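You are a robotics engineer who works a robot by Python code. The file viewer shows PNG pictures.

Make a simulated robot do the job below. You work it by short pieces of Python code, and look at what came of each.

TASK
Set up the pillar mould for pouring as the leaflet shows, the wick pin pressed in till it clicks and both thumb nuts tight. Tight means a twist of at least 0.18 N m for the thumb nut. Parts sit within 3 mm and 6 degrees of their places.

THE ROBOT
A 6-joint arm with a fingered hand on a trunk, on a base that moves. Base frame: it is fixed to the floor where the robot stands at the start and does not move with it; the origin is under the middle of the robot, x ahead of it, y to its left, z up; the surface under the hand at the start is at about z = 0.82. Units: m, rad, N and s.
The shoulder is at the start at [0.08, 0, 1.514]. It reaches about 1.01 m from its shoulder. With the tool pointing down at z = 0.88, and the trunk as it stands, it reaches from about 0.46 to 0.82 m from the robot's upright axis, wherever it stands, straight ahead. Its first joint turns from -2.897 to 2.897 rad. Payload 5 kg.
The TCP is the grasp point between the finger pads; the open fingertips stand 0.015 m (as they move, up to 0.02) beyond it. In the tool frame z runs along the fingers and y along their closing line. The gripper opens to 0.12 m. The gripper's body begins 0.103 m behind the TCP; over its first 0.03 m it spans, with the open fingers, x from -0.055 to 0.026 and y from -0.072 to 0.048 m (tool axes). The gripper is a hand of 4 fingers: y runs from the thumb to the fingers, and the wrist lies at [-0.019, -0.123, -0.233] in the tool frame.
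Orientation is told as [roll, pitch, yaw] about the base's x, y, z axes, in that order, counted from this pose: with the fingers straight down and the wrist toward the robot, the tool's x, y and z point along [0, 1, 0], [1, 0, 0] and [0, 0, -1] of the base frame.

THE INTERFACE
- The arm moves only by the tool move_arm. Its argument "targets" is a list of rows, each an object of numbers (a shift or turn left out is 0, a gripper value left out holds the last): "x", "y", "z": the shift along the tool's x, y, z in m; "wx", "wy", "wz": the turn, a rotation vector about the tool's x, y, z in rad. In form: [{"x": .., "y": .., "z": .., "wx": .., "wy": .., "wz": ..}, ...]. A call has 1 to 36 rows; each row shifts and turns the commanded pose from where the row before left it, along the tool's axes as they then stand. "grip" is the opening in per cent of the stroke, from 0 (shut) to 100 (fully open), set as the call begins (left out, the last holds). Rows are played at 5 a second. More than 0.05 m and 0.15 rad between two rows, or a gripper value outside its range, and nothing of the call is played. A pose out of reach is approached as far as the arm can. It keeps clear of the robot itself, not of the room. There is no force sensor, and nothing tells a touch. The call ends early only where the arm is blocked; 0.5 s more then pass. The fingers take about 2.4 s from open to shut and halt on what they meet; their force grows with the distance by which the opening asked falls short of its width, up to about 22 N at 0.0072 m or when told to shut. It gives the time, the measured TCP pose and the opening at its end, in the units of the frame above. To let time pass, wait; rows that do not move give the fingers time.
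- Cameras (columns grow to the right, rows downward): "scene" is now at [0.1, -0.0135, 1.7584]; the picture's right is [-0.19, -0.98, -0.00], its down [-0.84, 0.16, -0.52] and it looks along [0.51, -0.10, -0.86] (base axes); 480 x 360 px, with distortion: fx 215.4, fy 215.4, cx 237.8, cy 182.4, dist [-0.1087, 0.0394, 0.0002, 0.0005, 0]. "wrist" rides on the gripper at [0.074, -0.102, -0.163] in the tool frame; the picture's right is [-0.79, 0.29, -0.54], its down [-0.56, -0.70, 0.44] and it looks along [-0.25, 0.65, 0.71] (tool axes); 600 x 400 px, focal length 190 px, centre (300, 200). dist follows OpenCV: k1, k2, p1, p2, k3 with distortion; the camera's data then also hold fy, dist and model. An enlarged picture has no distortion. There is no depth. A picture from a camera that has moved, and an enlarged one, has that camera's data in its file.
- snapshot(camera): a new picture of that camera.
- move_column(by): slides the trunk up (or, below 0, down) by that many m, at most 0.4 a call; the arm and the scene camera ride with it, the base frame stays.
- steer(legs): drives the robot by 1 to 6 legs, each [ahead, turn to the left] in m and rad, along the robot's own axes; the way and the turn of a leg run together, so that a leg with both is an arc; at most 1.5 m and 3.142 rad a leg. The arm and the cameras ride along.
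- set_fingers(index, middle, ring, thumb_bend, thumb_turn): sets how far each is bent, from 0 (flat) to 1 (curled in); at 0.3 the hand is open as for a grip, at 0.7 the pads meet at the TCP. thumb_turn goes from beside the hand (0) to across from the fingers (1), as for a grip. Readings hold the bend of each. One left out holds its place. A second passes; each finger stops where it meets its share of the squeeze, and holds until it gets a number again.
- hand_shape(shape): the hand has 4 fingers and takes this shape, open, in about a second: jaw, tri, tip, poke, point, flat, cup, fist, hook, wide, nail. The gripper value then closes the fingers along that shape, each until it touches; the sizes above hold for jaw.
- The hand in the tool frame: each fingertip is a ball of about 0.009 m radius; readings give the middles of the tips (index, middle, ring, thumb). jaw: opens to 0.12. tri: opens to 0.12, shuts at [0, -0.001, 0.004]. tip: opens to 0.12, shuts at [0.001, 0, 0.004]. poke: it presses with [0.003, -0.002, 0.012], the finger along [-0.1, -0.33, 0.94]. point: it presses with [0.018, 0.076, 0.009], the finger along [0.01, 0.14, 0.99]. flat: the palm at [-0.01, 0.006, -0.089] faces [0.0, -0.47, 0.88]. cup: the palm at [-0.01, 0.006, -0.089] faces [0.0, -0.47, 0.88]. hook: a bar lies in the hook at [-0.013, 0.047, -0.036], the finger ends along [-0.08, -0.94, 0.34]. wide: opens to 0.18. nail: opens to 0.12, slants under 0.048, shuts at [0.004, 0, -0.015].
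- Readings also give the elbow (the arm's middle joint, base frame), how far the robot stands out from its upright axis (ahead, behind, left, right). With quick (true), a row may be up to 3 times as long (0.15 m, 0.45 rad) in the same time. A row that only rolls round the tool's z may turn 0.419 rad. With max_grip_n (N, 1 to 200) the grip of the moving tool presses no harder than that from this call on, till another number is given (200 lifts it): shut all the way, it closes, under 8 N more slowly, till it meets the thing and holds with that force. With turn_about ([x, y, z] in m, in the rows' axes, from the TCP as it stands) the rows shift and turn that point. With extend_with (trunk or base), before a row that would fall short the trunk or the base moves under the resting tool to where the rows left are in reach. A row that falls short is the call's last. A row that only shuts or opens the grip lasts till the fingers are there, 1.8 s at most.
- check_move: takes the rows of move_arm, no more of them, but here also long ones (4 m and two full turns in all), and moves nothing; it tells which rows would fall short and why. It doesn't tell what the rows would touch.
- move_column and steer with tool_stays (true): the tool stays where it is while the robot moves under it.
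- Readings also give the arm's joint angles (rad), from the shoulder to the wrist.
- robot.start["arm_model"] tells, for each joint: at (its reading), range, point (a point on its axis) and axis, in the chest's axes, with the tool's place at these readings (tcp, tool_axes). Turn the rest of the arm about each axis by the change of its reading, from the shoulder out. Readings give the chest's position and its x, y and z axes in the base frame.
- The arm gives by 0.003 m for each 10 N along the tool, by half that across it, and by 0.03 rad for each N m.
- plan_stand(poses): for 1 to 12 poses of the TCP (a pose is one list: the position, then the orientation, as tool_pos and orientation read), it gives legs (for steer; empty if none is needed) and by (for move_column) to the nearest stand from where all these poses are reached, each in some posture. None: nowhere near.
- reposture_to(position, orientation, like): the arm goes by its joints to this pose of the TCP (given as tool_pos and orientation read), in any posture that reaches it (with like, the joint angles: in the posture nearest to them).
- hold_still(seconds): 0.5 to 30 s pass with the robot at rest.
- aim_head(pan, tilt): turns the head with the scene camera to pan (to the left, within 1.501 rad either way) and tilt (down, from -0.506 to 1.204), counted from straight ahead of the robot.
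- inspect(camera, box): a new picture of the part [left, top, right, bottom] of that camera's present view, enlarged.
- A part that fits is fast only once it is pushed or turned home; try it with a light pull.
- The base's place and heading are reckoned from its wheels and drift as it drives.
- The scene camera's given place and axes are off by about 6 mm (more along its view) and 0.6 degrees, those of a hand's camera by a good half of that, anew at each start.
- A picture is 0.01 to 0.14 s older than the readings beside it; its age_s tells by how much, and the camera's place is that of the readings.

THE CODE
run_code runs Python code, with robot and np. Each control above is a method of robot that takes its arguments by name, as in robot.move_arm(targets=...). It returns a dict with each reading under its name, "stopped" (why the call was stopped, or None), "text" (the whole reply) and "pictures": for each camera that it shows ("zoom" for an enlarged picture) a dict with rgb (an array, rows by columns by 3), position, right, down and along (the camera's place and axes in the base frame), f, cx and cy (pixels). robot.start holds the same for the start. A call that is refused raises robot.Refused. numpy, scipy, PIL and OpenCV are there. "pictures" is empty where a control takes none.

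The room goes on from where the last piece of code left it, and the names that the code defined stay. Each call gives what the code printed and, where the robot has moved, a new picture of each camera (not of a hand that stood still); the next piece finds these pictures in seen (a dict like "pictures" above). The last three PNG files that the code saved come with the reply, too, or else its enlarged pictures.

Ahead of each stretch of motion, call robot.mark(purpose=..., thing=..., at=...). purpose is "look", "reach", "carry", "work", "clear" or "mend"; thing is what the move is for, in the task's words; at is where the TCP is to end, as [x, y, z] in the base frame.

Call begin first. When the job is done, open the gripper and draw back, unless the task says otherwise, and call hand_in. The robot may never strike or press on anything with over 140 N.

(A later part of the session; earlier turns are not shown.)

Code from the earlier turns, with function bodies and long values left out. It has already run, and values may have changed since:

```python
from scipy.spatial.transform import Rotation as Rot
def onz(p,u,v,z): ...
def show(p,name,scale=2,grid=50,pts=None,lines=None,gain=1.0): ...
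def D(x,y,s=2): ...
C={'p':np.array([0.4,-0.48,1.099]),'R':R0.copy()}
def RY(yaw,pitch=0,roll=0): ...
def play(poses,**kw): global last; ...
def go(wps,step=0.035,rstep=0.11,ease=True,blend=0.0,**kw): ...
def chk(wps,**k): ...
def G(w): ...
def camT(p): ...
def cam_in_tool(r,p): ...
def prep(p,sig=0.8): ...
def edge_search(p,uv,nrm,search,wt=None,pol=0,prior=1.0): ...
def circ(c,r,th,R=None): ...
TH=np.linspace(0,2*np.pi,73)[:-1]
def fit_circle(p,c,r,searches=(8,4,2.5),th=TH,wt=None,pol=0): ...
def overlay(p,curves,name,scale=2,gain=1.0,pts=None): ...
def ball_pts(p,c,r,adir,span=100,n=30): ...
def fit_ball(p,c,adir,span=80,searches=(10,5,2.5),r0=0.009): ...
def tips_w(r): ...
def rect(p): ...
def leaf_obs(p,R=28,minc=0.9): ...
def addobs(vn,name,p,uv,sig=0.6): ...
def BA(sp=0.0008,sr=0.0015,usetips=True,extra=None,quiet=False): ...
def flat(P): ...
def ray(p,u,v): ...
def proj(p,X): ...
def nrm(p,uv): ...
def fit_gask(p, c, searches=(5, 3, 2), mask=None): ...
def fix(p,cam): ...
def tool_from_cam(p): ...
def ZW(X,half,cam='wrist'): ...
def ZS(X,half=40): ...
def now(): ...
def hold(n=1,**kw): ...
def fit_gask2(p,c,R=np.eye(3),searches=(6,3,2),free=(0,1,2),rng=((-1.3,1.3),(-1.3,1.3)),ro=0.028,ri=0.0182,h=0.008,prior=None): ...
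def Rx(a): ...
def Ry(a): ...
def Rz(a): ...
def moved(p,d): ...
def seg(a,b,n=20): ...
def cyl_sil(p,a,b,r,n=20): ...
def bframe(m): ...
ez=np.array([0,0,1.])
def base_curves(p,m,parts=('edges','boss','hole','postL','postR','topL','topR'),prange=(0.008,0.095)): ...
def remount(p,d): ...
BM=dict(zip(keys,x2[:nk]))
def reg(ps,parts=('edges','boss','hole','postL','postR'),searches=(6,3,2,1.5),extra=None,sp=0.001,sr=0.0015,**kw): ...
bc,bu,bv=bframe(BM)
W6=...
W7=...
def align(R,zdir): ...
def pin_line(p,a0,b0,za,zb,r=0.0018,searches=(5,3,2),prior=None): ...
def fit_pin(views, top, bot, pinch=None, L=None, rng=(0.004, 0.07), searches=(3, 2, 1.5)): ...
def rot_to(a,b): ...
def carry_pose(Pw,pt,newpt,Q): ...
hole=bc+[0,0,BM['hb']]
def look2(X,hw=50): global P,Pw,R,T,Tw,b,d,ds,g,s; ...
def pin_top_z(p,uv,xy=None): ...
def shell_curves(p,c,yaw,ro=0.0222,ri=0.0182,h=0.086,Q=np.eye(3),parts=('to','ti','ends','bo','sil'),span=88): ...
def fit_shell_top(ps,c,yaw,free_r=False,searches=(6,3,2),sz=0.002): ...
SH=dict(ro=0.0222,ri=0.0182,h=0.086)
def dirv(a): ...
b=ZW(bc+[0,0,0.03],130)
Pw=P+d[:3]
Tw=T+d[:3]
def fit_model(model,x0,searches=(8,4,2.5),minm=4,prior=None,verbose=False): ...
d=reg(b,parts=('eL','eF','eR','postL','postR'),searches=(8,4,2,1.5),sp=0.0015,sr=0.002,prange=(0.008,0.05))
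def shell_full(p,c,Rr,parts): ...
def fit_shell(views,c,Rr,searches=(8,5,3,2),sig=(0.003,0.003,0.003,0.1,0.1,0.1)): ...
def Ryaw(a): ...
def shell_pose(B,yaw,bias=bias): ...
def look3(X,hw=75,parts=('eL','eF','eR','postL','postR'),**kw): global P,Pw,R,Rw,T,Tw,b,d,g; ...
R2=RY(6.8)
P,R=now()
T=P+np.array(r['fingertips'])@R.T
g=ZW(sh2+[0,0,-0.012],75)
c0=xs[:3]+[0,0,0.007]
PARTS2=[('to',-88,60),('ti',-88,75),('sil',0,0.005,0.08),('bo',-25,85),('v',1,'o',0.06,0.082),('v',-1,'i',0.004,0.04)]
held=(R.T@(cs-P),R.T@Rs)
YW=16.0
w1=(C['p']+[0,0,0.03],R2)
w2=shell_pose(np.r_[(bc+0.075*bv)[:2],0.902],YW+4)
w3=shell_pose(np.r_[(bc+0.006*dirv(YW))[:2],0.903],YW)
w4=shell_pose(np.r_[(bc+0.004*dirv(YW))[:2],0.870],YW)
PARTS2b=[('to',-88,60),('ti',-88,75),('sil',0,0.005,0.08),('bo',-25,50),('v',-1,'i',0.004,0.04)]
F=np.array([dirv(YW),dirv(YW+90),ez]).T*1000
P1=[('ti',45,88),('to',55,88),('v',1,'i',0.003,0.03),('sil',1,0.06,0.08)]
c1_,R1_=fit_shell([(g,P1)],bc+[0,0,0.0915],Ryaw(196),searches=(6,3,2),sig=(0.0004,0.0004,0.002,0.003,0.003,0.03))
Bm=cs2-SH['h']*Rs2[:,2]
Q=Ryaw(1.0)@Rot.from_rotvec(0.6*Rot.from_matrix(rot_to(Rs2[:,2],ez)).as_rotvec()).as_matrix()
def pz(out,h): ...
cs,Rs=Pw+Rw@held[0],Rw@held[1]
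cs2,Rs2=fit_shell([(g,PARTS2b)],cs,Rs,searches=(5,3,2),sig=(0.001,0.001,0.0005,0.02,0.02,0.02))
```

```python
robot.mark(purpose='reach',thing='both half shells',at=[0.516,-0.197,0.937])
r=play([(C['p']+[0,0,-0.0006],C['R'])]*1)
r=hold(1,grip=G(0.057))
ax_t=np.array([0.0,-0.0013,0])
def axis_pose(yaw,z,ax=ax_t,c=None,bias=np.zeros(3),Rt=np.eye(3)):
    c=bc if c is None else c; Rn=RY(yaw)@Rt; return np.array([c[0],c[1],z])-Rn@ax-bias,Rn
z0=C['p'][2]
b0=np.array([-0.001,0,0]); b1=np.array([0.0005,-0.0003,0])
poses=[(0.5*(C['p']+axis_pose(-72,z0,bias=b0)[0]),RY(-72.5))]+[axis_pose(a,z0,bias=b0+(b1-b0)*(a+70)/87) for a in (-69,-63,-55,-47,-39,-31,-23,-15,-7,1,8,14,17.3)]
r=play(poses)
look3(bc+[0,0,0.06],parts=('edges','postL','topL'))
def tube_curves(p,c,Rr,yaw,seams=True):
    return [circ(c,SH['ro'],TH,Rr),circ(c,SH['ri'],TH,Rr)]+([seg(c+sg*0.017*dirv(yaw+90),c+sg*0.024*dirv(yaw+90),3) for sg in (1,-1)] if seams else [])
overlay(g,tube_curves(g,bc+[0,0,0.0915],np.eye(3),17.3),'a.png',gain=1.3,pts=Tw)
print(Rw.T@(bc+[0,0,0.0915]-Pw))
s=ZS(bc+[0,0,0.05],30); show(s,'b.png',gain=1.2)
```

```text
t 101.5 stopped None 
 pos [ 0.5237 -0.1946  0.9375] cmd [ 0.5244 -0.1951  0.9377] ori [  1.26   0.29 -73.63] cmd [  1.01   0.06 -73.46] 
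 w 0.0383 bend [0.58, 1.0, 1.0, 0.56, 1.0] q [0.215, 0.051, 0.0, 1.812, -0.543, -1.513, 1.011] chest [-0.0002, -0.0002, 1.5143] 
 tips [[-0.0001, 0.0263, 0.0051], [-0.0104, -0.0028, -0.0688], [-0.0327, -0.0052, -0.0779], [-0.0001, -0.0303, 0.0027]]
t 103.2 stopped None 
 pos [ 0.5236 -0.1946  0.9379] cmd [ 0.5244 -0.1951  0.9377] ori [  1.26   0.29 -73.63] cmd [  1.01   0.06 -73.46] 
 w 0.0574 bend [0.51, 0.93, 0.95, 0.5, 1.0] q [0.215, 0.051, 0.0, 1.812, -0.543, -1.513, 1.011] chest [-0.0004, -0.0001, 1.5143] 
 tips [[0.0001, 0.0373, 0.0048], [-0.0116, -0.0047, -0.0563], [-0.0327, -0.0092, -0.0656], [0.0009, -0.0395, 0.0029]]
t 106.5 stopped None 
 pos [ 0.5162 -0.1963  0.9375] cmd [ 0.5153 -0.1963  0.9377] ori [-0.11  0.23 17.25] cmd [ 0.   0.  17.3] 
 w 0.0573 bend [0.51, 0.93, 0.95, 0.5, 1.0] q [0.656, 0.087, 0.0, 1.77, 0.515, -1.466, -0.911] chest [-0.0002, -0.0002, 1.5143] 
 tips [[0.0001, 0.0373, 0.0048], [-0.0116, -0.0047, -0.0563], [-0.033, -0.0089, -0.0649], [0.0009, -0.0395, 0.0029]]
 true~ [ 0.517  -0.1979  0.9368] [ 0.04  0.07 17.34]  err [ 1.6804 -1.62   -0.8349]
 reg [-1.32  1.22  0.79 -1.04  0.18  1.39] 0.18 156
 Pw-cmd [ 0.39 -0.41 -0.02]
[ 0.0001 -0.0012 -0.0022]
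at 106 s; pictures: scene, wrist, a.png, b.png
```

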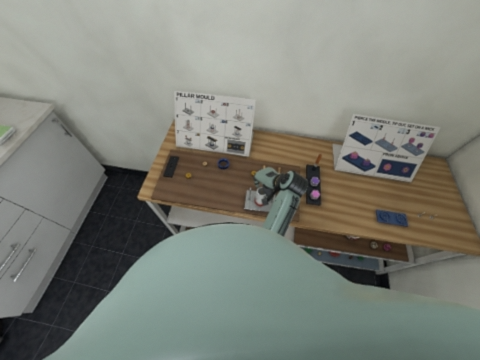

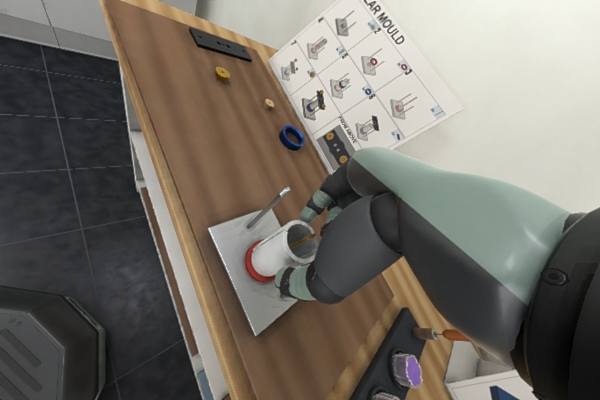

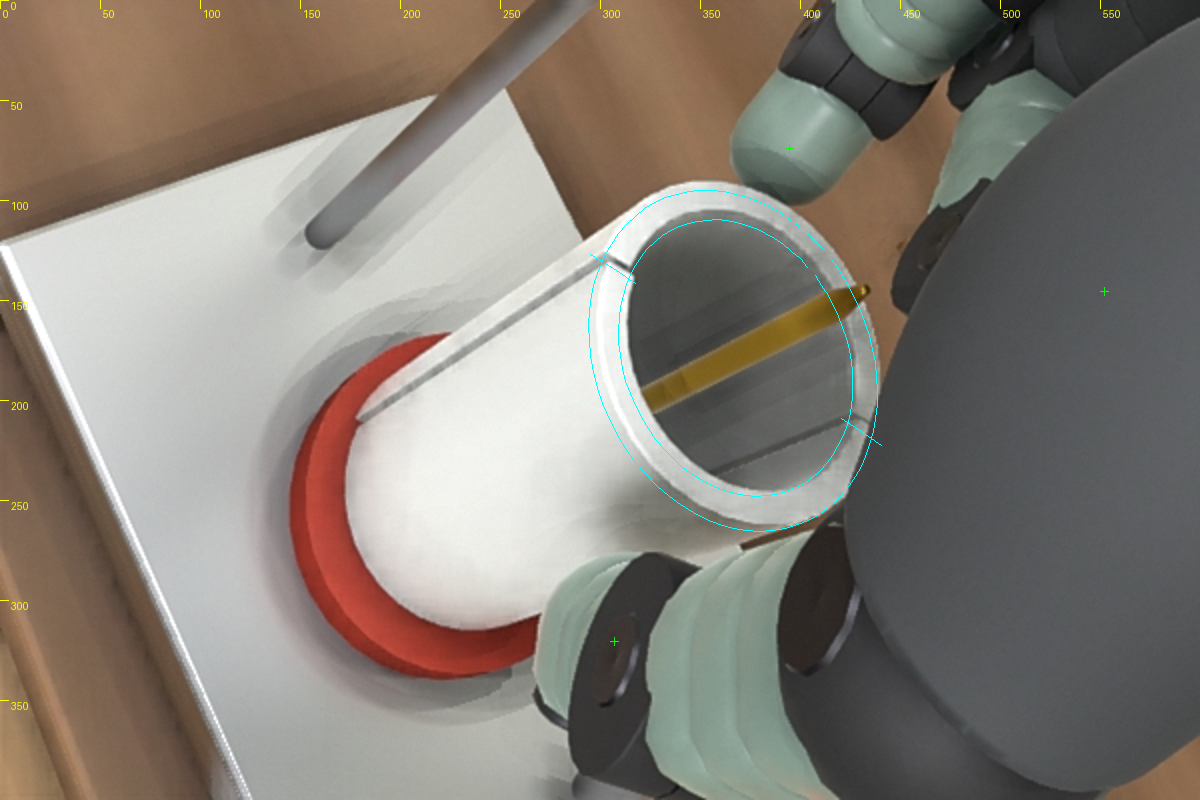

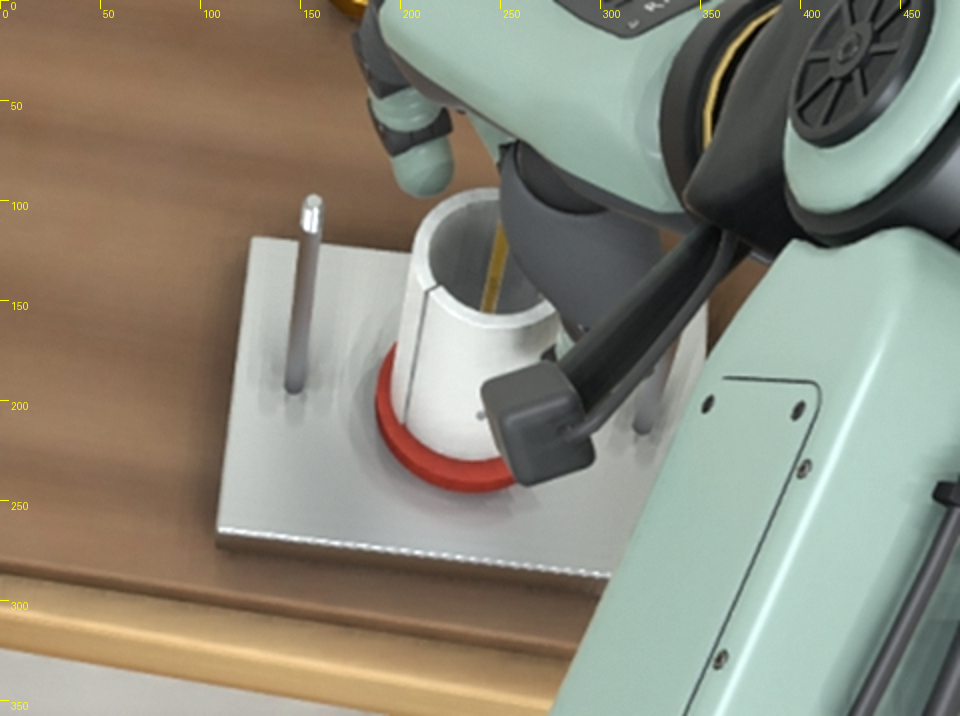

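```python
def seam_ang(p,a,b_,h=0.093):
    A=onz(p,*D(*a),bc[2]+h);B_=onz(p,*D(*b_),bc[2]+h); v=A-B_; print(' seam',np.degrees(np.arctan2(v[1],v[0])).round(1),'mid',((A+B_)/2-bc)*1000,np.linalg.norm(v)); return np.degrees(np.arctan2(v[1],v[0]))
sa=seam_ang(g,(618,265),(860,418))
r=hold(1,grip=0,max_grip_n=7.5)
robot.mark(purpose='work',thing='both half shells',at=[0.516,-0.197,0.938])
turn=np.degrees(BM['yaw'])-sa; print(turn)
ks=np.array([0.04,0.14,0.28,0.44,0.6,0.75,0.88,0.97,1.0])
r=play([axis_pose(17.3,z0+0.0008,bias=b1)]+[axis_pose(17.3+turn*k,z0+0.0008,bias=b1+np.array([-0.0004,0,0])*k) for k in ks]+[axis_pose(17.3+turn,z0-0.0003,bias=b1+np.array([-0.0004,0,0]))])
look3(bc+[0,0,0.06],parts=('edges','postL','topL'))
overlay(g,tube_curves(g,bc+[0,0,0.093],np.eye(3),-17.7),'a.png',gain=1.3,pts=Tw)
s=ZS(bc+[0,0,0.05],30); show(s,'b.png',gain=1.2)
```

```text
seam 108.5 mid [ 0.0279  0.9824 93.    ] 0.039450654191958354
t 111.8 stopped None 
 pos [ 0.5158 -0.1962  0.9371] cmd [ 0.5153 -0.1963  0.9377] ori [-0.06  0.29 17.25] cmd [ 0.   0.  17.3] 
 w 0.04 bend [0.57, 1.0, 1.0, 0.55, 1.0] q [0.656, 0.087, 0.0, 1.77, 0.515, -1.468, -0.909] chest [-0.0002, -0.0002, 1.5143] 
 tips [[0.0002, 0.0269, 0.0054], [-0.011, -0.0039, -0.0693], [-0.0329, -0.0048, -0.077], [-0.0001, -0.0314, 0.0029]]
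-36.12579219376644
t 114.5 stopped None 
 pos [ 0.5148 -0.1969  0.9374] cmd [ 0.5157 -0.1971  0.9374] ori [  0.17   0.29 -18.79] cmd [  0.     0.   -18.83] 
 w 0.0393 bend [0.57, 1.0, 1.0, 0.56, 1.0] q [0.513, -0.037, 0.0, 1.911, 0.119, -1.244, -0.185] chest [-0.0002, -0.0002, 1.5143] 
 tips [[0.0002, 0.0269, 0.0054], [-0.011, -0.0039, -0.0693], [-0.0329, -0.0048, -0.077], [-0.0001, -0.0314, 0.0029]]
 true~ [ 0.516  -0.1972  0.9378] [  0.3    0.17 -18.83]  err [ 0.2939 -0.0893  0.4543]
 reg [-0.66 -0.05 -0.62 -1.14  1.61  1.15] 0.16 152
 Pw-cmd [-0.51 -0.25 -0.16]
at 117 s; pictures: scene, wrist, a.png, b.png
```

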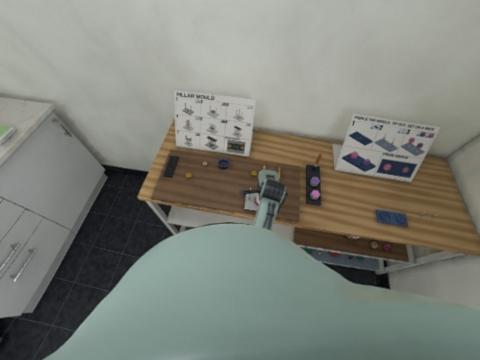

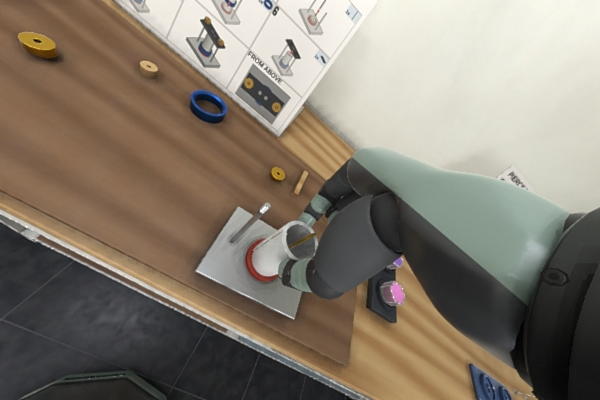

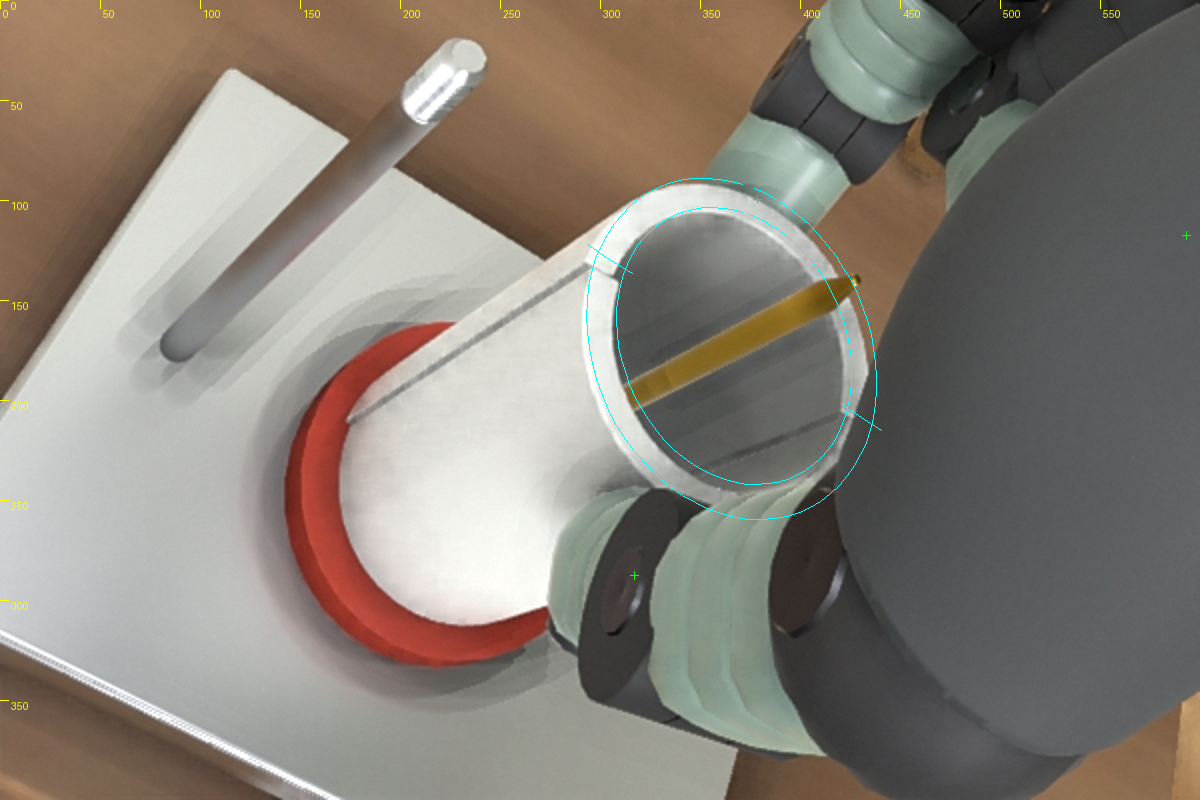

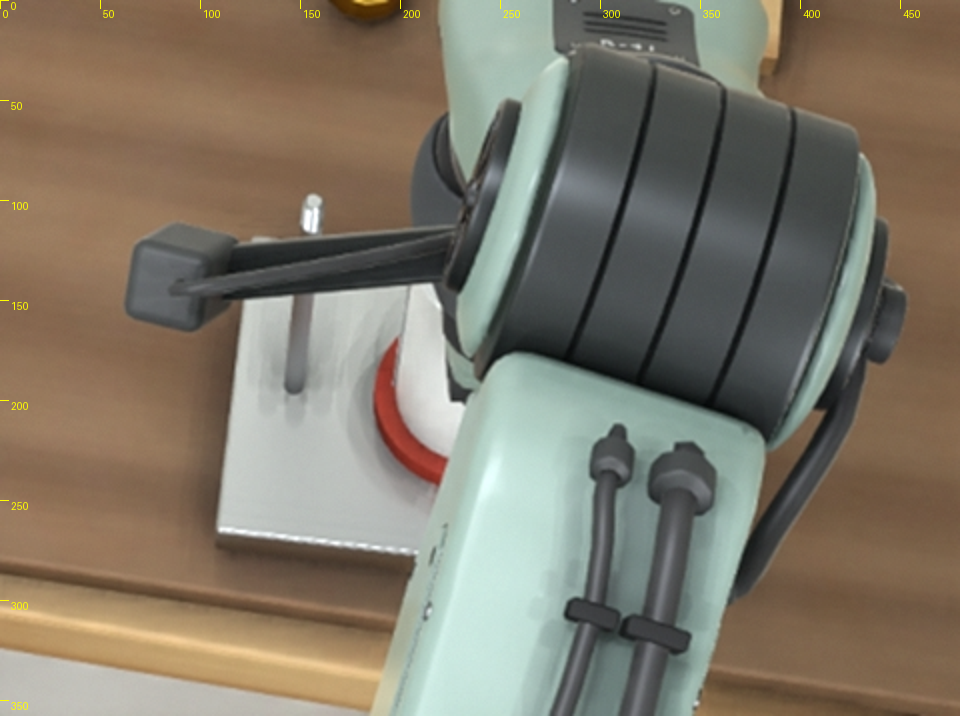

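```python
sa=seam_ang(g,(602,271),(851,413),0.0925)
robot.mark(purpose='clear',thing='both half shells',at=[0.516,-0.197,0.99])
r=hold(1,grip=G(0.058))
look3(bc+[0,0,0.06],parts=('edges','postL','topL'))
overlay(g,tube_curves(g,bc+[0,0,0.0925],np.eye(3),-17.7),'a.png',gain=1.3,pts=Tw)
```

```text
seam 74.9 mid [-0.5638  1.059  92.5   ] 0.03978808316220299
t 118.3 stopped None 
 pos [ 0.5157 -0.1962  0.9354] cmd [ 0.5157 -0.1971  0.9374] ori [  0.06   0.23 -18.62] cmd [  0.     0.   -18.83] 
 w 0.058 bend [0.5, 0.93, 0.95, 0.51, 1.0] q [0.513, -0.037, 0.0, 1.909, 0.12, -1.243, -0.187] chest [-0.0003, -0.0002, 1.5143] 
 tips [[0.0, 0.0384, 0.0048], [-0.0107, -0.0043, -0.0564], [-0.0328, -0.0083, -0.0662], [-0.0005, -0.0395, 0.0047]]
 true~ [ 0.5162 -0.1974  0.9364] [  0.28   0.18 -18.75]  err [ 0.5093 -0.2231 -0.9377]
 reg [-0.96 -0.01 -0.09 -0.72  2.15  0.86] 0.19 151
 Pw-cmd [-0.71 -0.29 -1.11]
at 118 s; pictures: scene, wrist, a.png
```

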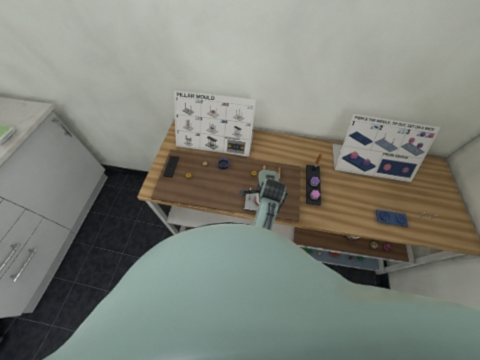

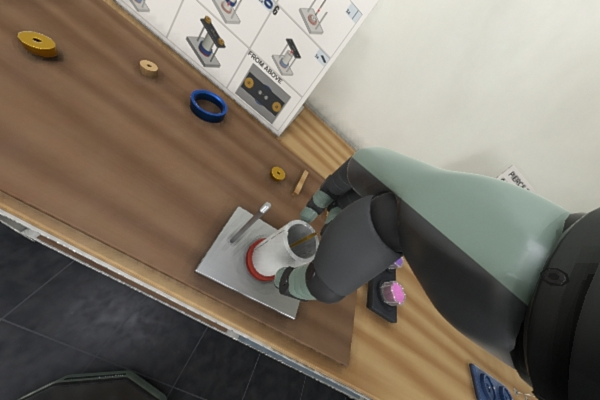

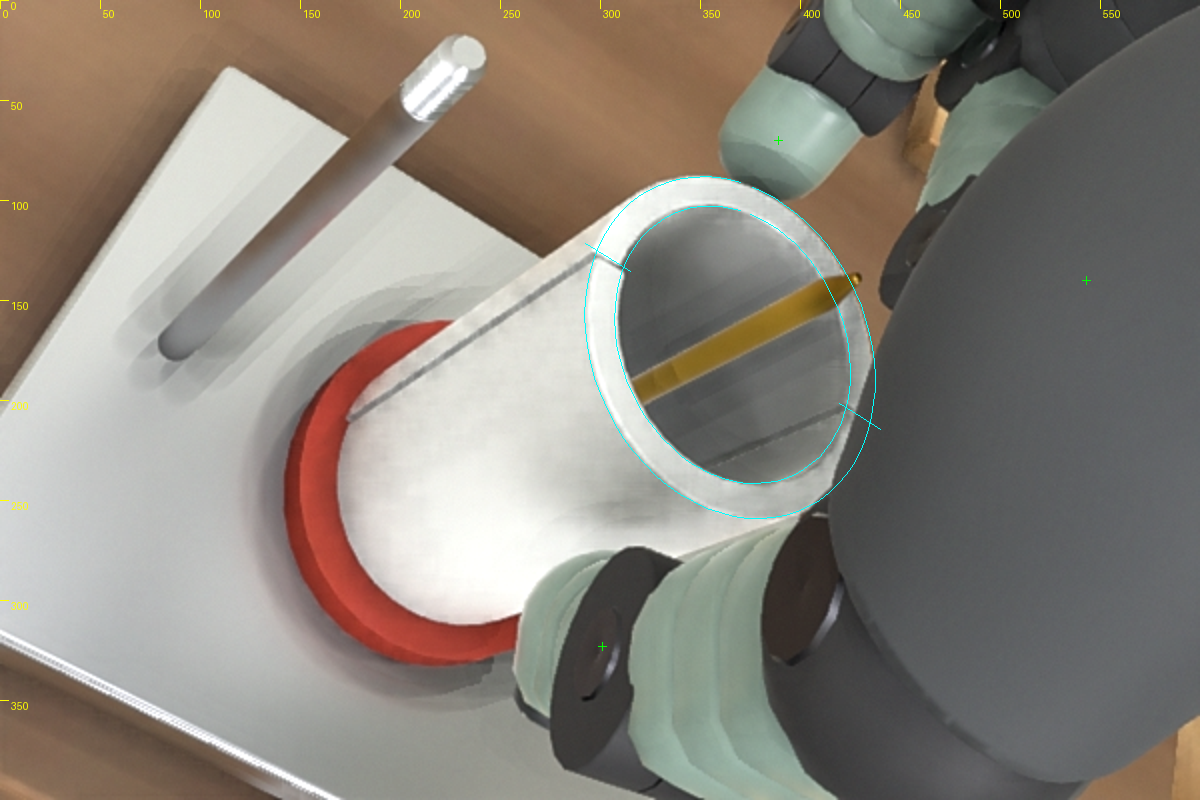

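```python
seam_ang(g,(608,262),(850,407),0.0925)
CO=dict(ro=0.029,rt=0.025,ri=0.023,h=0.017,ch=0.003)
def collar_curves(p,c,Rr,co,parts=('to','tt','bo','bi','ci'),rng=None):
    l=Rr.T@(np.array(p['position'])-c); a=np.arctan2(l[1],l[0]); near=a+np.linspace(-1.25,1.25,30); far=near+np.pi; out=[]; Zz=Rr[:,2]
    th=TH if rng is None else a+np.radians(np.linspace(*rng,50))
    if 'to' in parts: out.append(circ(c,co['ro'],th,Rr))
    if 'tt' in parts: out.append(circ(c,co['rt'],th,Rr))
    if 'bo' in parts: out.append(circ(c-co['h']*Zz,co['ro'],near if rng is None else a+np.radians(np.linspace(max(rng[0],-72),min(rng[1],72),30)),Rr))
    if 'ci' in parts: out.append(circ(c-co['ch']*Zz,co['ri'],far,Rr))
    return out
c7=W7['col']; cn=moved(ZW((0.756,-0.058,0.845),50),d); c6=moved(W6['col'],W6['d'])
ks_=list(CO)
def mod(x):
    co=dict(zip(ks_,x[3:8])); out=[]
    for i,p in enumerate((c7,cn,c6)):
        q=moved(p,np.r_[x[8+3*i:11+3*i],0,0,0]); out+=[(q,X,None,0) for X in collar_curves(q,x[:3],np.eye(3),co)]
    return out
for p in (c7,cn,c6): prep(p)
x0=np.r_[0.7585,-0.0585,0.850,[CO[k] for k in ks_],np.zeros(9)]
x,e,n=fit_model(mod,x0,searches=(12,8,4,2),prior=(x0,np.r_[[0.005]*3,[0.003]*5,[0.001]*9])); print(x,e)
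CO=dict(zip(ks_,x[3:8])); colc=x[:3].copy()
q=moved(c7,np.r_[x[8:11],0,0,0]); overlay(q,collar_curves(q,colc,np.eye(3),CO),'a.png',gain=1.3)
q=moved(cn,np.r_[x[11:14],0,0,0]); overlay(q,collar_curves(q,colc,np.eye(3),CO),'b.png',gain=1.3)
```

```text
seam 73.7 mid [ 0.2017  0.8032 92.5   ] 0.03895388367945832
[ 0.7608 -0.0586  0.8501  0.0289  0.0251  0.0231  0.0177  0.002  -0.0007  0.0005 -0.0002  0.0006 -0.0001 -0.0001  0.0001 -0.0004  0.0004] 0.1682273970034058
at 118 s; pictures: a.png, b.png
```

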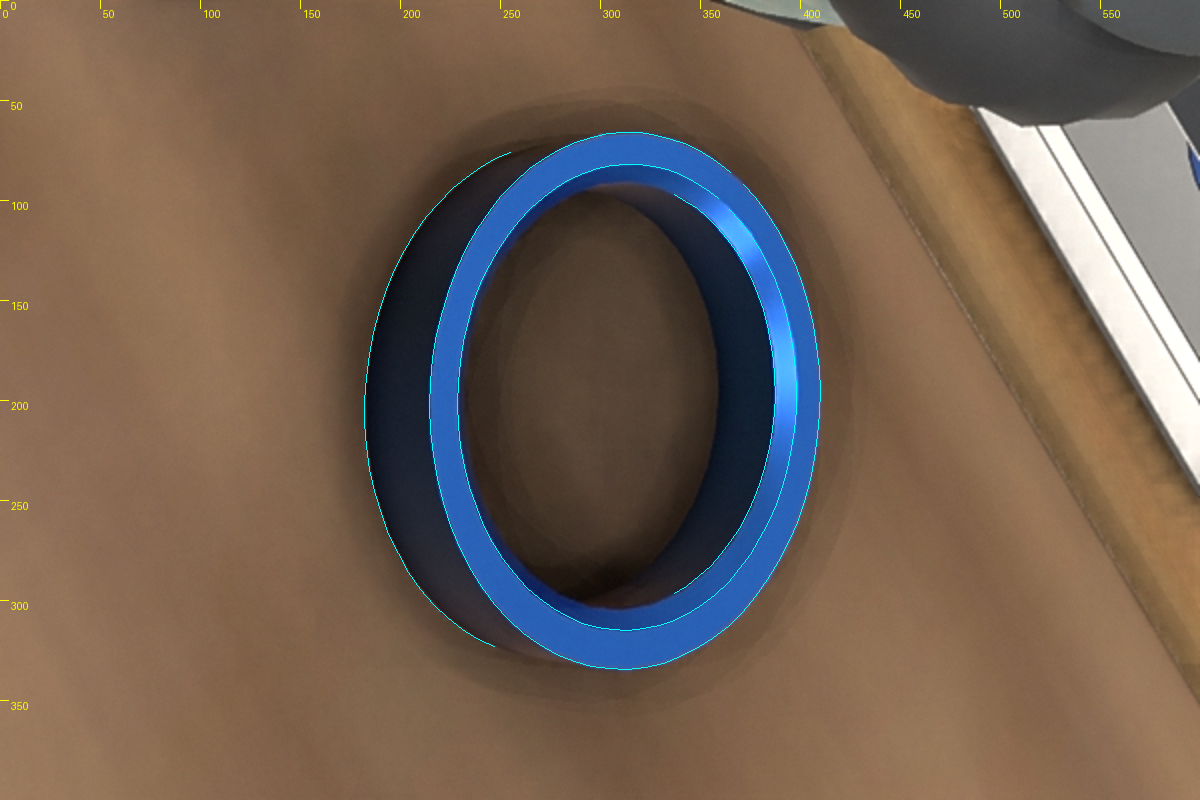

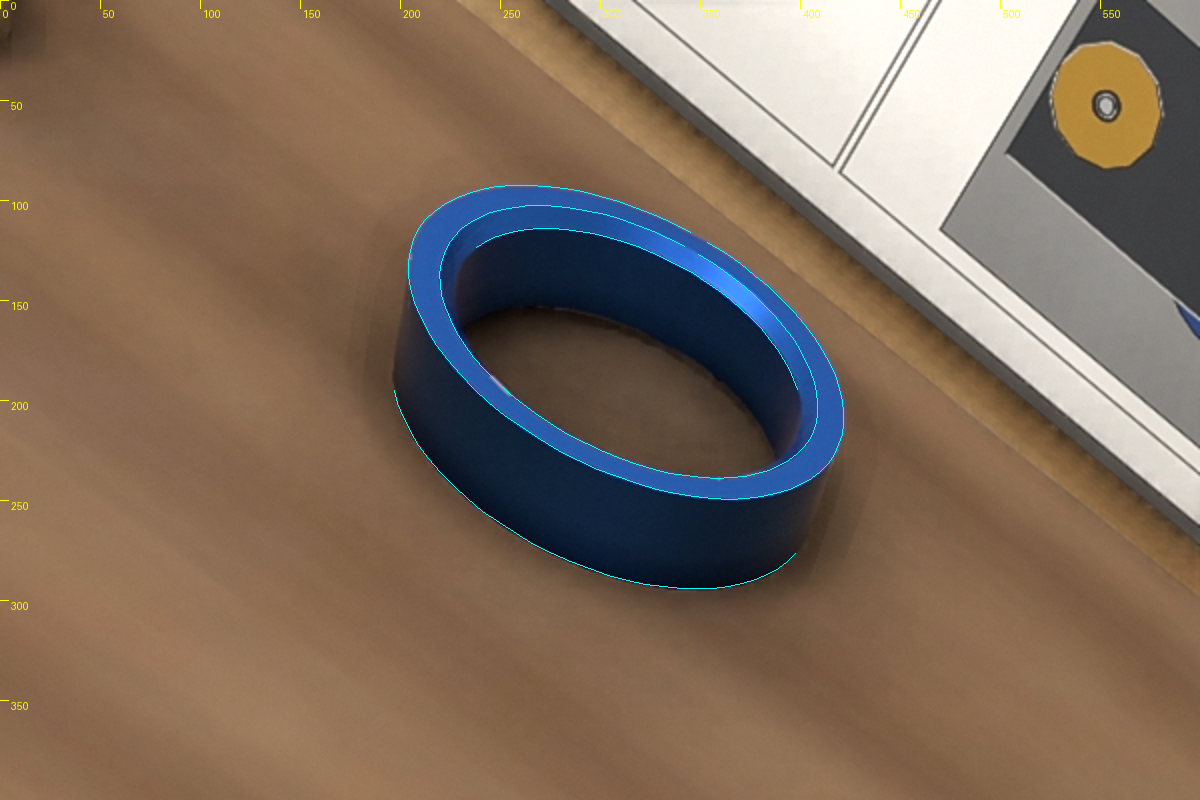

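```python
r=go([(C['p']+[0.0,0,0.058],RY(-14))],step=0.025)
robot.mark(purpose='reach',thing='blue collar',at=[0.761,-0.057,0.85])
rs=robot.hand_shape(shape='jaw')
R3=RY(10); ct=np.array([-0.002,-0.001,0])
tcp3=colc-R3@ct
r=go([((0.60,-0.15,0.99),RY(-5)),((tcp3[0]-0.008,tcp3[1]-0.004,0.915),R3),((tcp3[0],tcp3[1],0.872),R3)],step=0.03,blend=0.012,grip=G(0.072),max_grip_n=12)
P,R=now(); T=P+np.array(r['fingertips'])@R.T
g=ZW(colc,70)
def fit_collar(ps,c,Rr=np.eye(3),free=(0,1,2),searches=(10,5,3,2),sig=(0.004,0.004,0.002,0.05,0.05),**kw):
    def pose(y):
        x=np.zeros(5); x[list(free)]=y; return c+x[:3],Rot.from_rotvec([x[3],x[4],0]).as_matrix()@Rr
    mod=lambda y:[(p,X,None,0) for p in ps for X in collar_curves(p,*pose(y),CO,**kw)]
    y,e,n=fit_model(mod,np.zeros(len(free)),searches,prior=(np.zeros(len(free)),np.array(sig)[list(free)]))
    c2,R2=pose(y); print(' collar',c2,R2[:,2],round(e,2),(fit_model.sd*1000).round(2)); return c2,R2
cc,Rc=fit_collar([g],colc); print(R.T@(cc-P))
overlay(g,collar_curves(g,cc,Rc,CO),'a.png',pts=T,gain=1.2)
```

```text
t 119.5 stopped None 
 pos [ 0.5162 -0.1972  0.9934] cmd [ 0.5157 -0.1971  0.9954] ori [  0.06   0.06 -14.21] cmd [  0.   0. -14.] 
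 w 0.0582 bend [0.5, 0.93, 0.95, 0.5, 1.0] q [0.536, 0.009, 0.0, 2.032, 0.175, -1.417, -0.258] chest [-0.0001, -0.0003, 1.5143] 
 tips [[0.0, 0.0384, 0.0048], [-0.0107, -0.0043, -0.0564], [-0.0328, -0.0083, -0.0662], [-0.0005, -0.0395, 0.0047]]
t 123.7 stopped None 
 pos [ 0.7616 -0.0554  0.8718] cmd [ 0.7614 -0.0564  0.872 ] ori [ 0.34  0.06 10.03] cmd [ 0.  0. 10.] 
 w 0.0717 bend [0.46, 0.46, 0.46, 0.46, 0.99] q [0.171, 0.534, 0.0, 0.916, 0.276, -0.857, -0.461] chest [-0.0004, -0.0001, 1.5143] 
 tips [[0.0085, 0.0454, 0.0049], [-0.0139, 0.0451, 0.0052], [-0.0355, 0.0464, -0.001], [0.0005, -0.0455, 0.004]]
 true~ [ 0.7623 -0.058   0.8721] [0.22 0.02 9.83]  err [ 0.8996 -1.535   0.0729]
 collar [ 0.7612 -0.0591  0.8515] [0. 0. 1.] 0.22 [0.05 0.03 0.09]
[-0.001  -0.0013  0.0205]
at 124 s; pictures: scene, wrist, a.png
```

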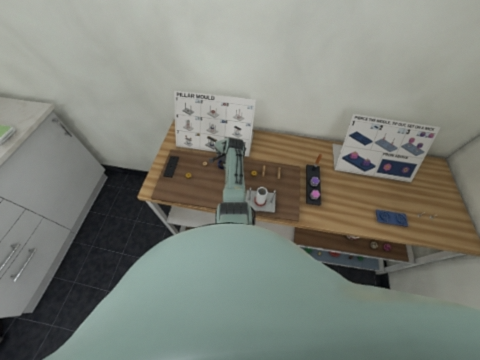

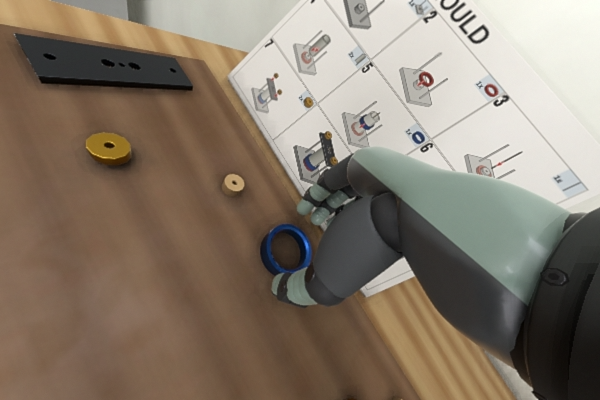

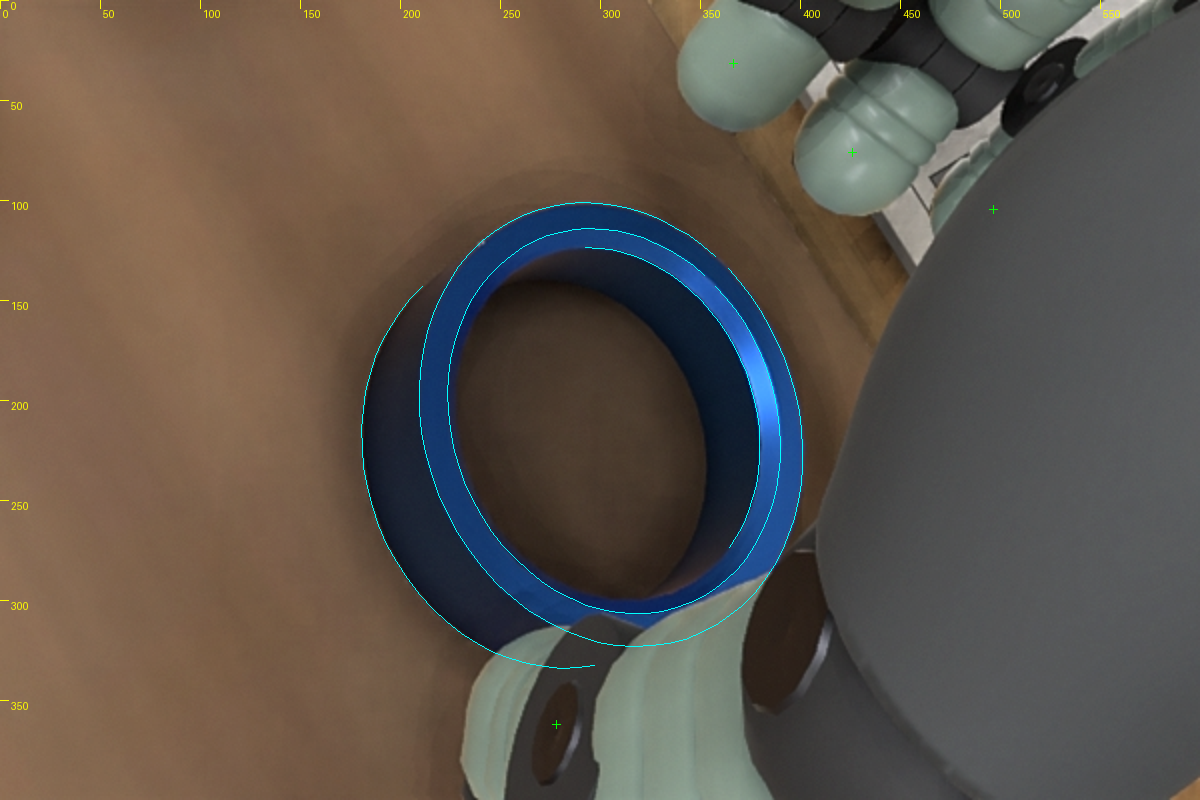

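```python
r=go([(C['p']+R3@[0.001,-0.0005,0.0215],R3)],step=0.01)
r=hold(1,grip=G(0.047))
robot.mark(purpose='carry',thing='blue collar',at=[0.515,-0.195,0.876])
r=go([(C['p']+[0,0,0.012],R3)],step=0.006,ease=False)
P,R=now(); T=P+np.array(r['fingertips'])@R.T
g=ZW(P+[0,0,-0.005],70)
cc,Rc=fit_collar([g],P+R@[-0.002,-0.001,-0.001],free=(0,1,2,3,4),rng=(-215,20)); print(R.T@(cc-P))
overlay(g,collar_curves(g,cc,Rc,CO,rng=(-215,20)),'a.png',pts=T,gain=1.2)
```

```text
t 124.9 stopped None 
 pos [ 0.7607 -0.0553  0.8491] cmd [ 0.7608 -0.0555  0.8505] ori [ 0.34  0.06 10.03] cmd [ 0.  0. 10.] 
 w 0.0717 bend [0.46, 0.46, 0.46, 0.46, 0.99] q [0.169, 0.55, 0.0, 0.827, 0.295, -0.784, -0.487] chest [-0.0003, -0.0002, 1.5143] 
 tips [[0.0085, 0.0454, 0.0049], [-0.0139, 0.0451, 0.0052], [-0.0355, 0.0464, -0.001], [0.0005, -0.0455, 0.004]]
t 126.3 stopped None 
 pos [ 0.761  -0.0554  0.8486] cmd [ 0.7608 -0.0555  0.8505] ori [ 0.34  0.06 10.03] cmd [ 0.  0. 10.] 
 w 0.0495 bend [0.53, 0.53, 0.57, 0.54, 1.0] q [0.169, 0.55, 0.0, 0.824, 0.295, -0.782, -0.489] chest [-0.0002, -0.0001, 1.5143] 
 tips [[0.0085, 0.0343, 0.0051], [-0.0137, 0.034, 0.0052], [-0.0353, 0.0297, -0.0006], [0.0006, -0.036, 0.0029]]
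t 127.0 stopped None 
 pos [ 0.7605 -0.056   0.8601] cmd [ 0.7608 -0.0555  0.8625] ori [ 0.23  0.06 10.03] cmd [ 0.  0. 10.] 
 w 0.0495 bend [0.53, 0.53, 0.57, 0.55, 1.0] q [0.169, 0.534, 0.0, 0.885, 0.283, -0.826, -0.469] chest [-0.0003, -0.0001, 1.5143] 
 tips [[0.0064, 0.0338, 0.0052], [-0.0137, 0.034, 0.0052], [-0.0353, 0.0277, -0.0002], [-0.0002, -0.0359, 0.004]]
 true~ [ 0.7599 -0.056   0.8615] [0.23 0.09 9.96]  err [-0.8217 -0.491  -1.0339]
 collar [ 0.7602 -0.0585  0.862 ] [-0.0002  0.0116  0.9999] 0.22 [0.13 0.05 0.2  2.47 2.41]
[-0.0025 -0.0001 -0.0005]
at 127 s; pictures: scene, wrist, a.png
```

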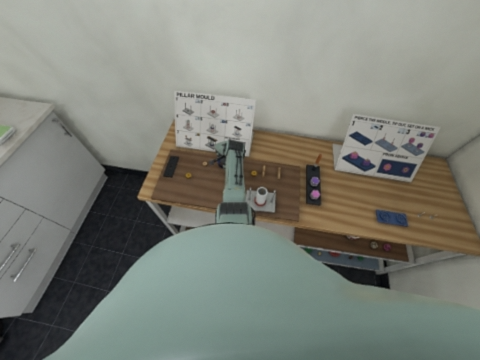

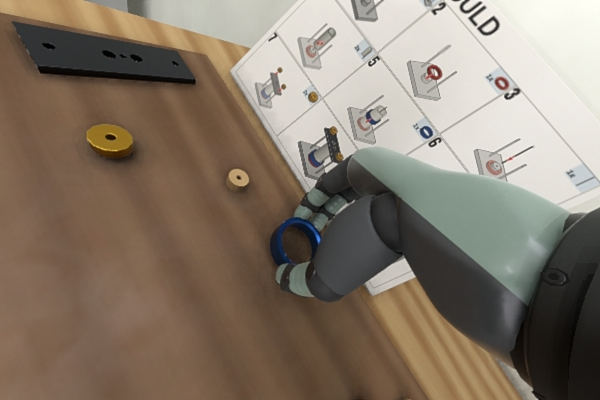

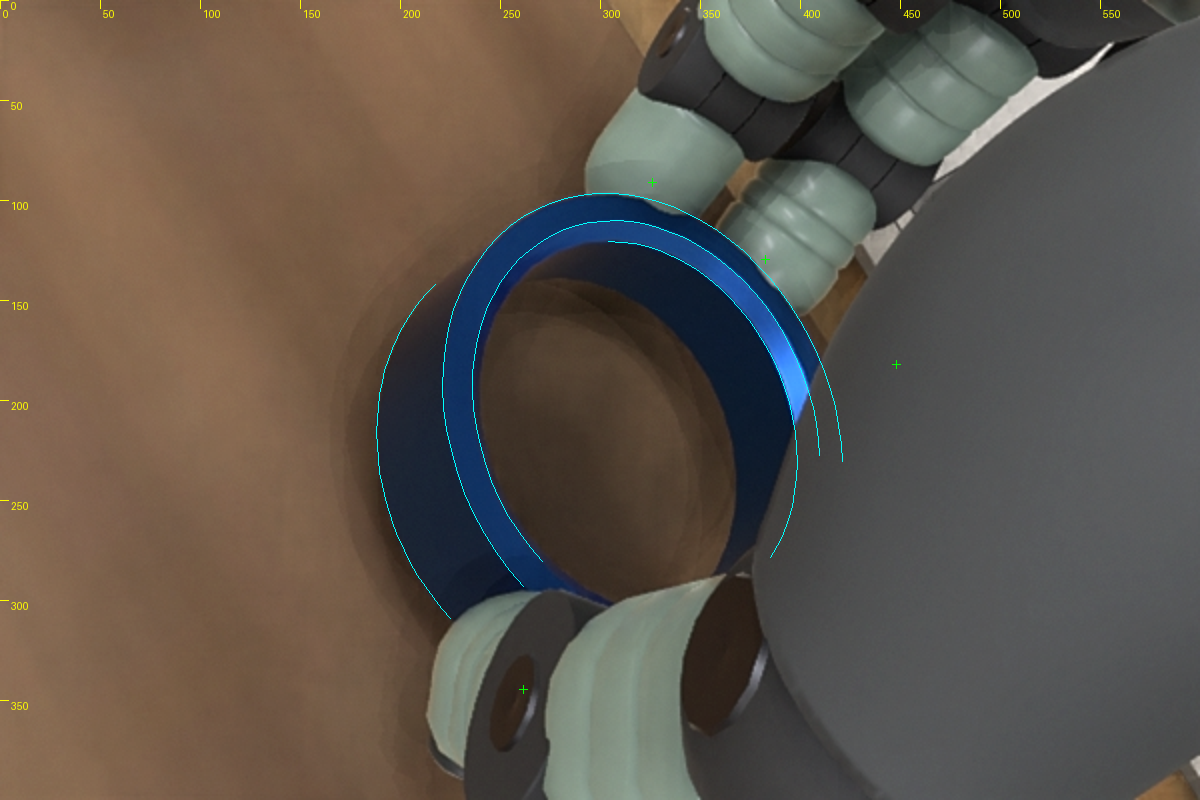

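```python
held=(R.T@(cc-P),R.T@Rc)
Rc4=rot_to(RY(17)@held[1][:,2],ez)@RY(17)
def collar_pose(zb,bias=np.array([0.0004,-0.0004,-0.0006])): return np.array([bc[0],bc[1],zb+CO['h']])-Rc4@held[0]-bias,Rc4
wa=collar_pose(0.976); wb=collar_pose(0.9445)
r=go([((0.745,-0.066,0.93),R3),((0.60,-0.175,0.996),Rc4),wa],step=0.026,blend=0.015)
r=go([wb],step=0.011)
look3(bc+[0,0,0.075],parts=('edges','postL','topL'))
cc,Rc=fit_collar([g],Pw+Rw@held[0],Rw@held[1],free=(0,1,2,3,4),rng=(-200,20),searches=(5,3,2),sig=(0.001,0.001,0.001,0.01,0.01)); print('pred',(Pw+Rw@held[0]-bc)*1000,'fit bottom',(cc-CO['h']*Rc[:,2]-bc)*1000)
overlay(g,collar_curves(g,cc,Rc,CO,rng=(-200,20))+tube_curves(g,bc+[0,0,0.0925],np.eye(3),-17.7),'a.png',gain=1.2)
```

```text
t 130.4 stopped None 
 pos [ 0.5139 -0.1935  0.9935] cmd [ 0.5136 -0.1942  0.9938] ori [ 0.97 -0.06 16.79] cmd [ 0.88 -0.02 17.  ] 
 w 0.0498 bend [0.53, 0.53, 0.57, 0.53, 1.0] q [0.661, 0.119, 0.0, 1.901, 0.522, -1.613, -0.817] chest [-0.0004, -0.0002, 1.5143] 
 tips [[0.008, 0.0337, 0.0047], [-0.0137, 0.034, 0.0052], [-0.0353, 0.0277, -0.0002], [0.0011, -0.0357, 0.0035]]
t 131.8 stopped None 
 pos [ 0.514  -0.1937  0.9618] cmd [ 0.5136 -0.1942  0.9623] ori [ 1.15  0.23 16.9 ] cmd [ 0.88 -0.02 17.  ] 
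 w 0.0495 bend [0.53, 0.53, 0.57, 0.54, 1.0] q [0.661, 0.098, 0.0, 1.829, 0.522, -1.536, -0.862] chest [-0.0001, -0.0003, 1.5143] 
 tips [[0.0078, 0.0337, 0.0048], [-0.0137, 0.034, 0.0052], [-0.0353, 0.0277, -0.0002], [-0.0004, -0.0362, 0.0042]]
 true~ [ 0.5144 -0.1946  0.962 ] [ 1.15  0.1  16.7 ]  err [ 0.7957 -0.4247 -0.3417]
 reg [-0.89 -0.1  -0.43 -0.81  0.52  1.9 ] 0.16 154
 Pw-cmd [-0.1  -0.43 -0.8 ]
 collar [ 0.5143 -0.1974  0.9614] [-0.0001 -0.0222  0.9996] 0.23 [0.14 0.04 0.21 2.74 2.33]
pred [ -0.5102  -0.0371 113.6758] fit bottom [-0.2803 -0.0266 95.3827]
at 132 s; pictures: scene, wrist, a.png
```

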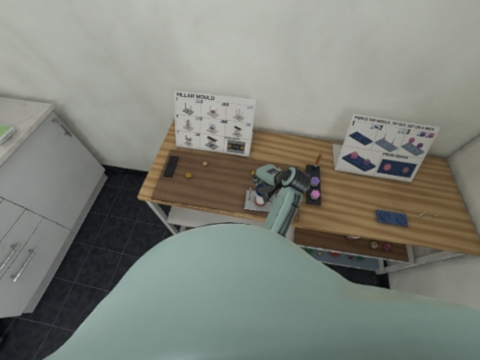

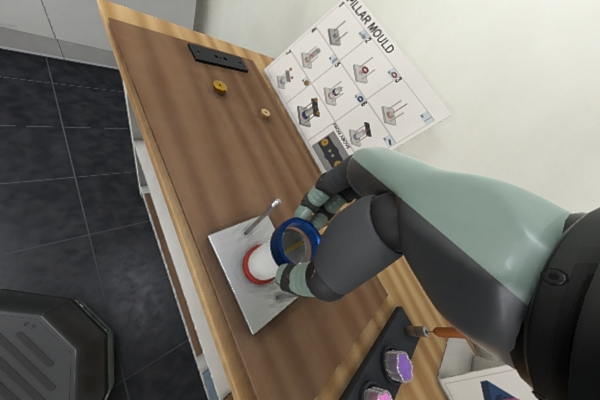

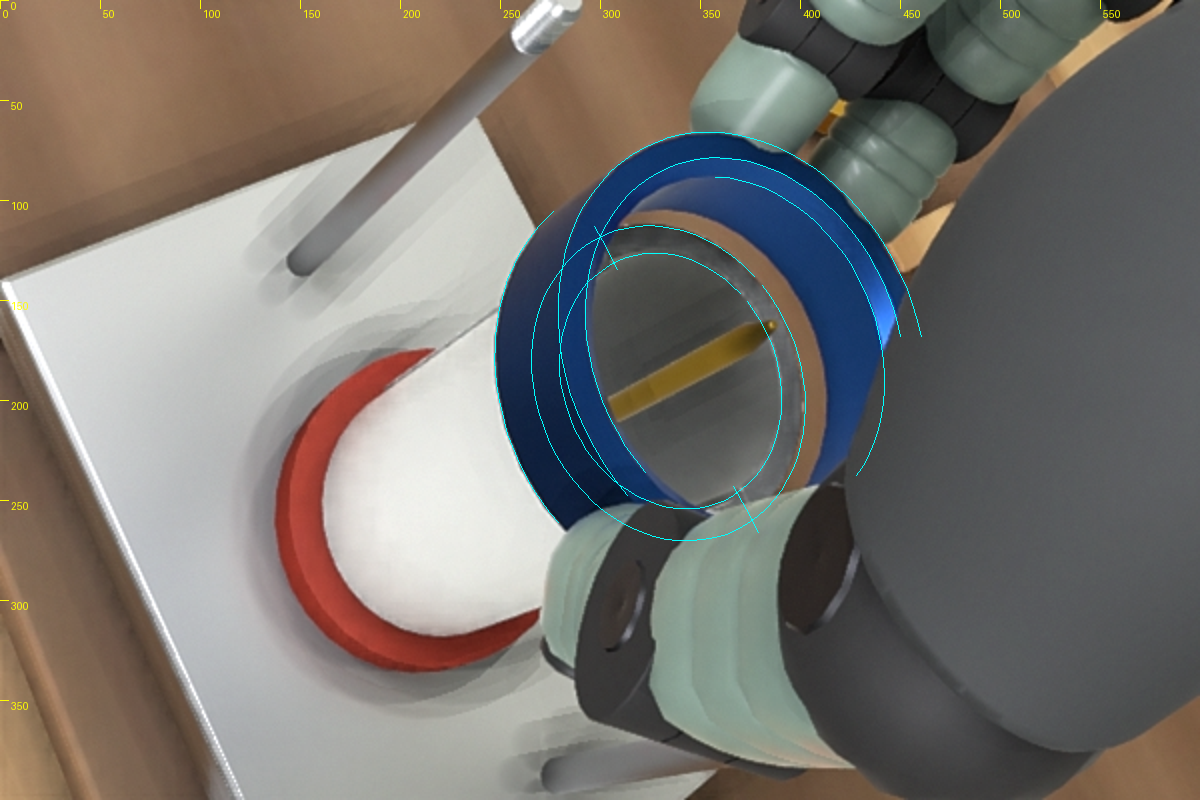

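```python
Bm=cc-CO['h']*Rc[:,2]
Q=Rot.from_rotvec(0.7*Rot.from_matrix(rot_to(Rc[:,2],ez)).as_rotvec()).as_matrix()
def pz(h): return carry_pose(Pw,Bm,bc+[0.0001,0,h],Q)
r=play([pz(h) for h in (0.094,0.091,0.087,0.082,0.076,0.069,0.061,0.053,0.045,0.038,0.033)])
look3(bc+[0,0,0.05],hw=85,parts=('eL','eN','postL','topL'))
cc,Rc=fit_collar([g],Pw+Rw@held[0],Rw@held[1],free=(0,1,2,3,4),rng=(-110,20),parts=('to','tt','bo'),searches=(5,3,2),sig=(0.001,0.001,0.001,0.01,0.01)); print('pred',(Pw+Rw@held[0]-bc)*1000,'fit bottom',(cc-CO['h']*Rc[:,2]-bc)*1000)
overlay(b,tube_curves(b,bc+[0,0,0.0925],np.eye(3),-17.7),'a.png',gain=1.3,pts=[hole+0.1007*ez])
overlay(g,collar_curves(g,cc,Rc,CO,rng=(-110,20),parts=('to','tt','bo'))+tube_curves(g,bc+[0,0,0.0925],np.eye(3),-17.7),'b.png',gain=1.3)
```

```text
t 134.4 stopped None 
 pos [ 0.5138 -0.1945  0.9005] cmd [ 0.5139 -0.1939  0.8999] ori [ 0.17  0.23 16.67] cmd [ 0.03  0.25 17.  ] 
 w 0.05 bend [0.53, 0.53, 0.57, 0.53, 1.0] q [0.656, 0.066, 0.0, 1.684, 0.522, -1.372, -0.955] chest [-0.0002, -0.0002, 1.5143] 
 tips [[0.0082, 0.0342, 0.0049], [-0.0137, 0.034, 0.0052], [-0.0353, 0.0277, -0.0002], [-0.0004, -0.0363, 0.0036]]
 true~ [ 0.5139 -0.195   0.8974] [ 0.28  0.19 16.77]  err [-0.0527 -1.0686 -2.4974]
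 reg [-0.53  0.39  2.07 -1.12  0.39  0.98] 0.15 114
 Pw-cmd [-0.61 -0.75 -0.43]
 collar [ 0.5147 -0.1973  0.8993] [ 0.0105 -0.0045  0.9998] 0.2 [0.27 0.05 0.46 3.59 2.82]
pred [-0.6314 -0.0371 51.6615] fit bottom [-0.0255 -0.2477 33.2511]
at 135 s; pictures: scene, wrist, a.png, b.png
```

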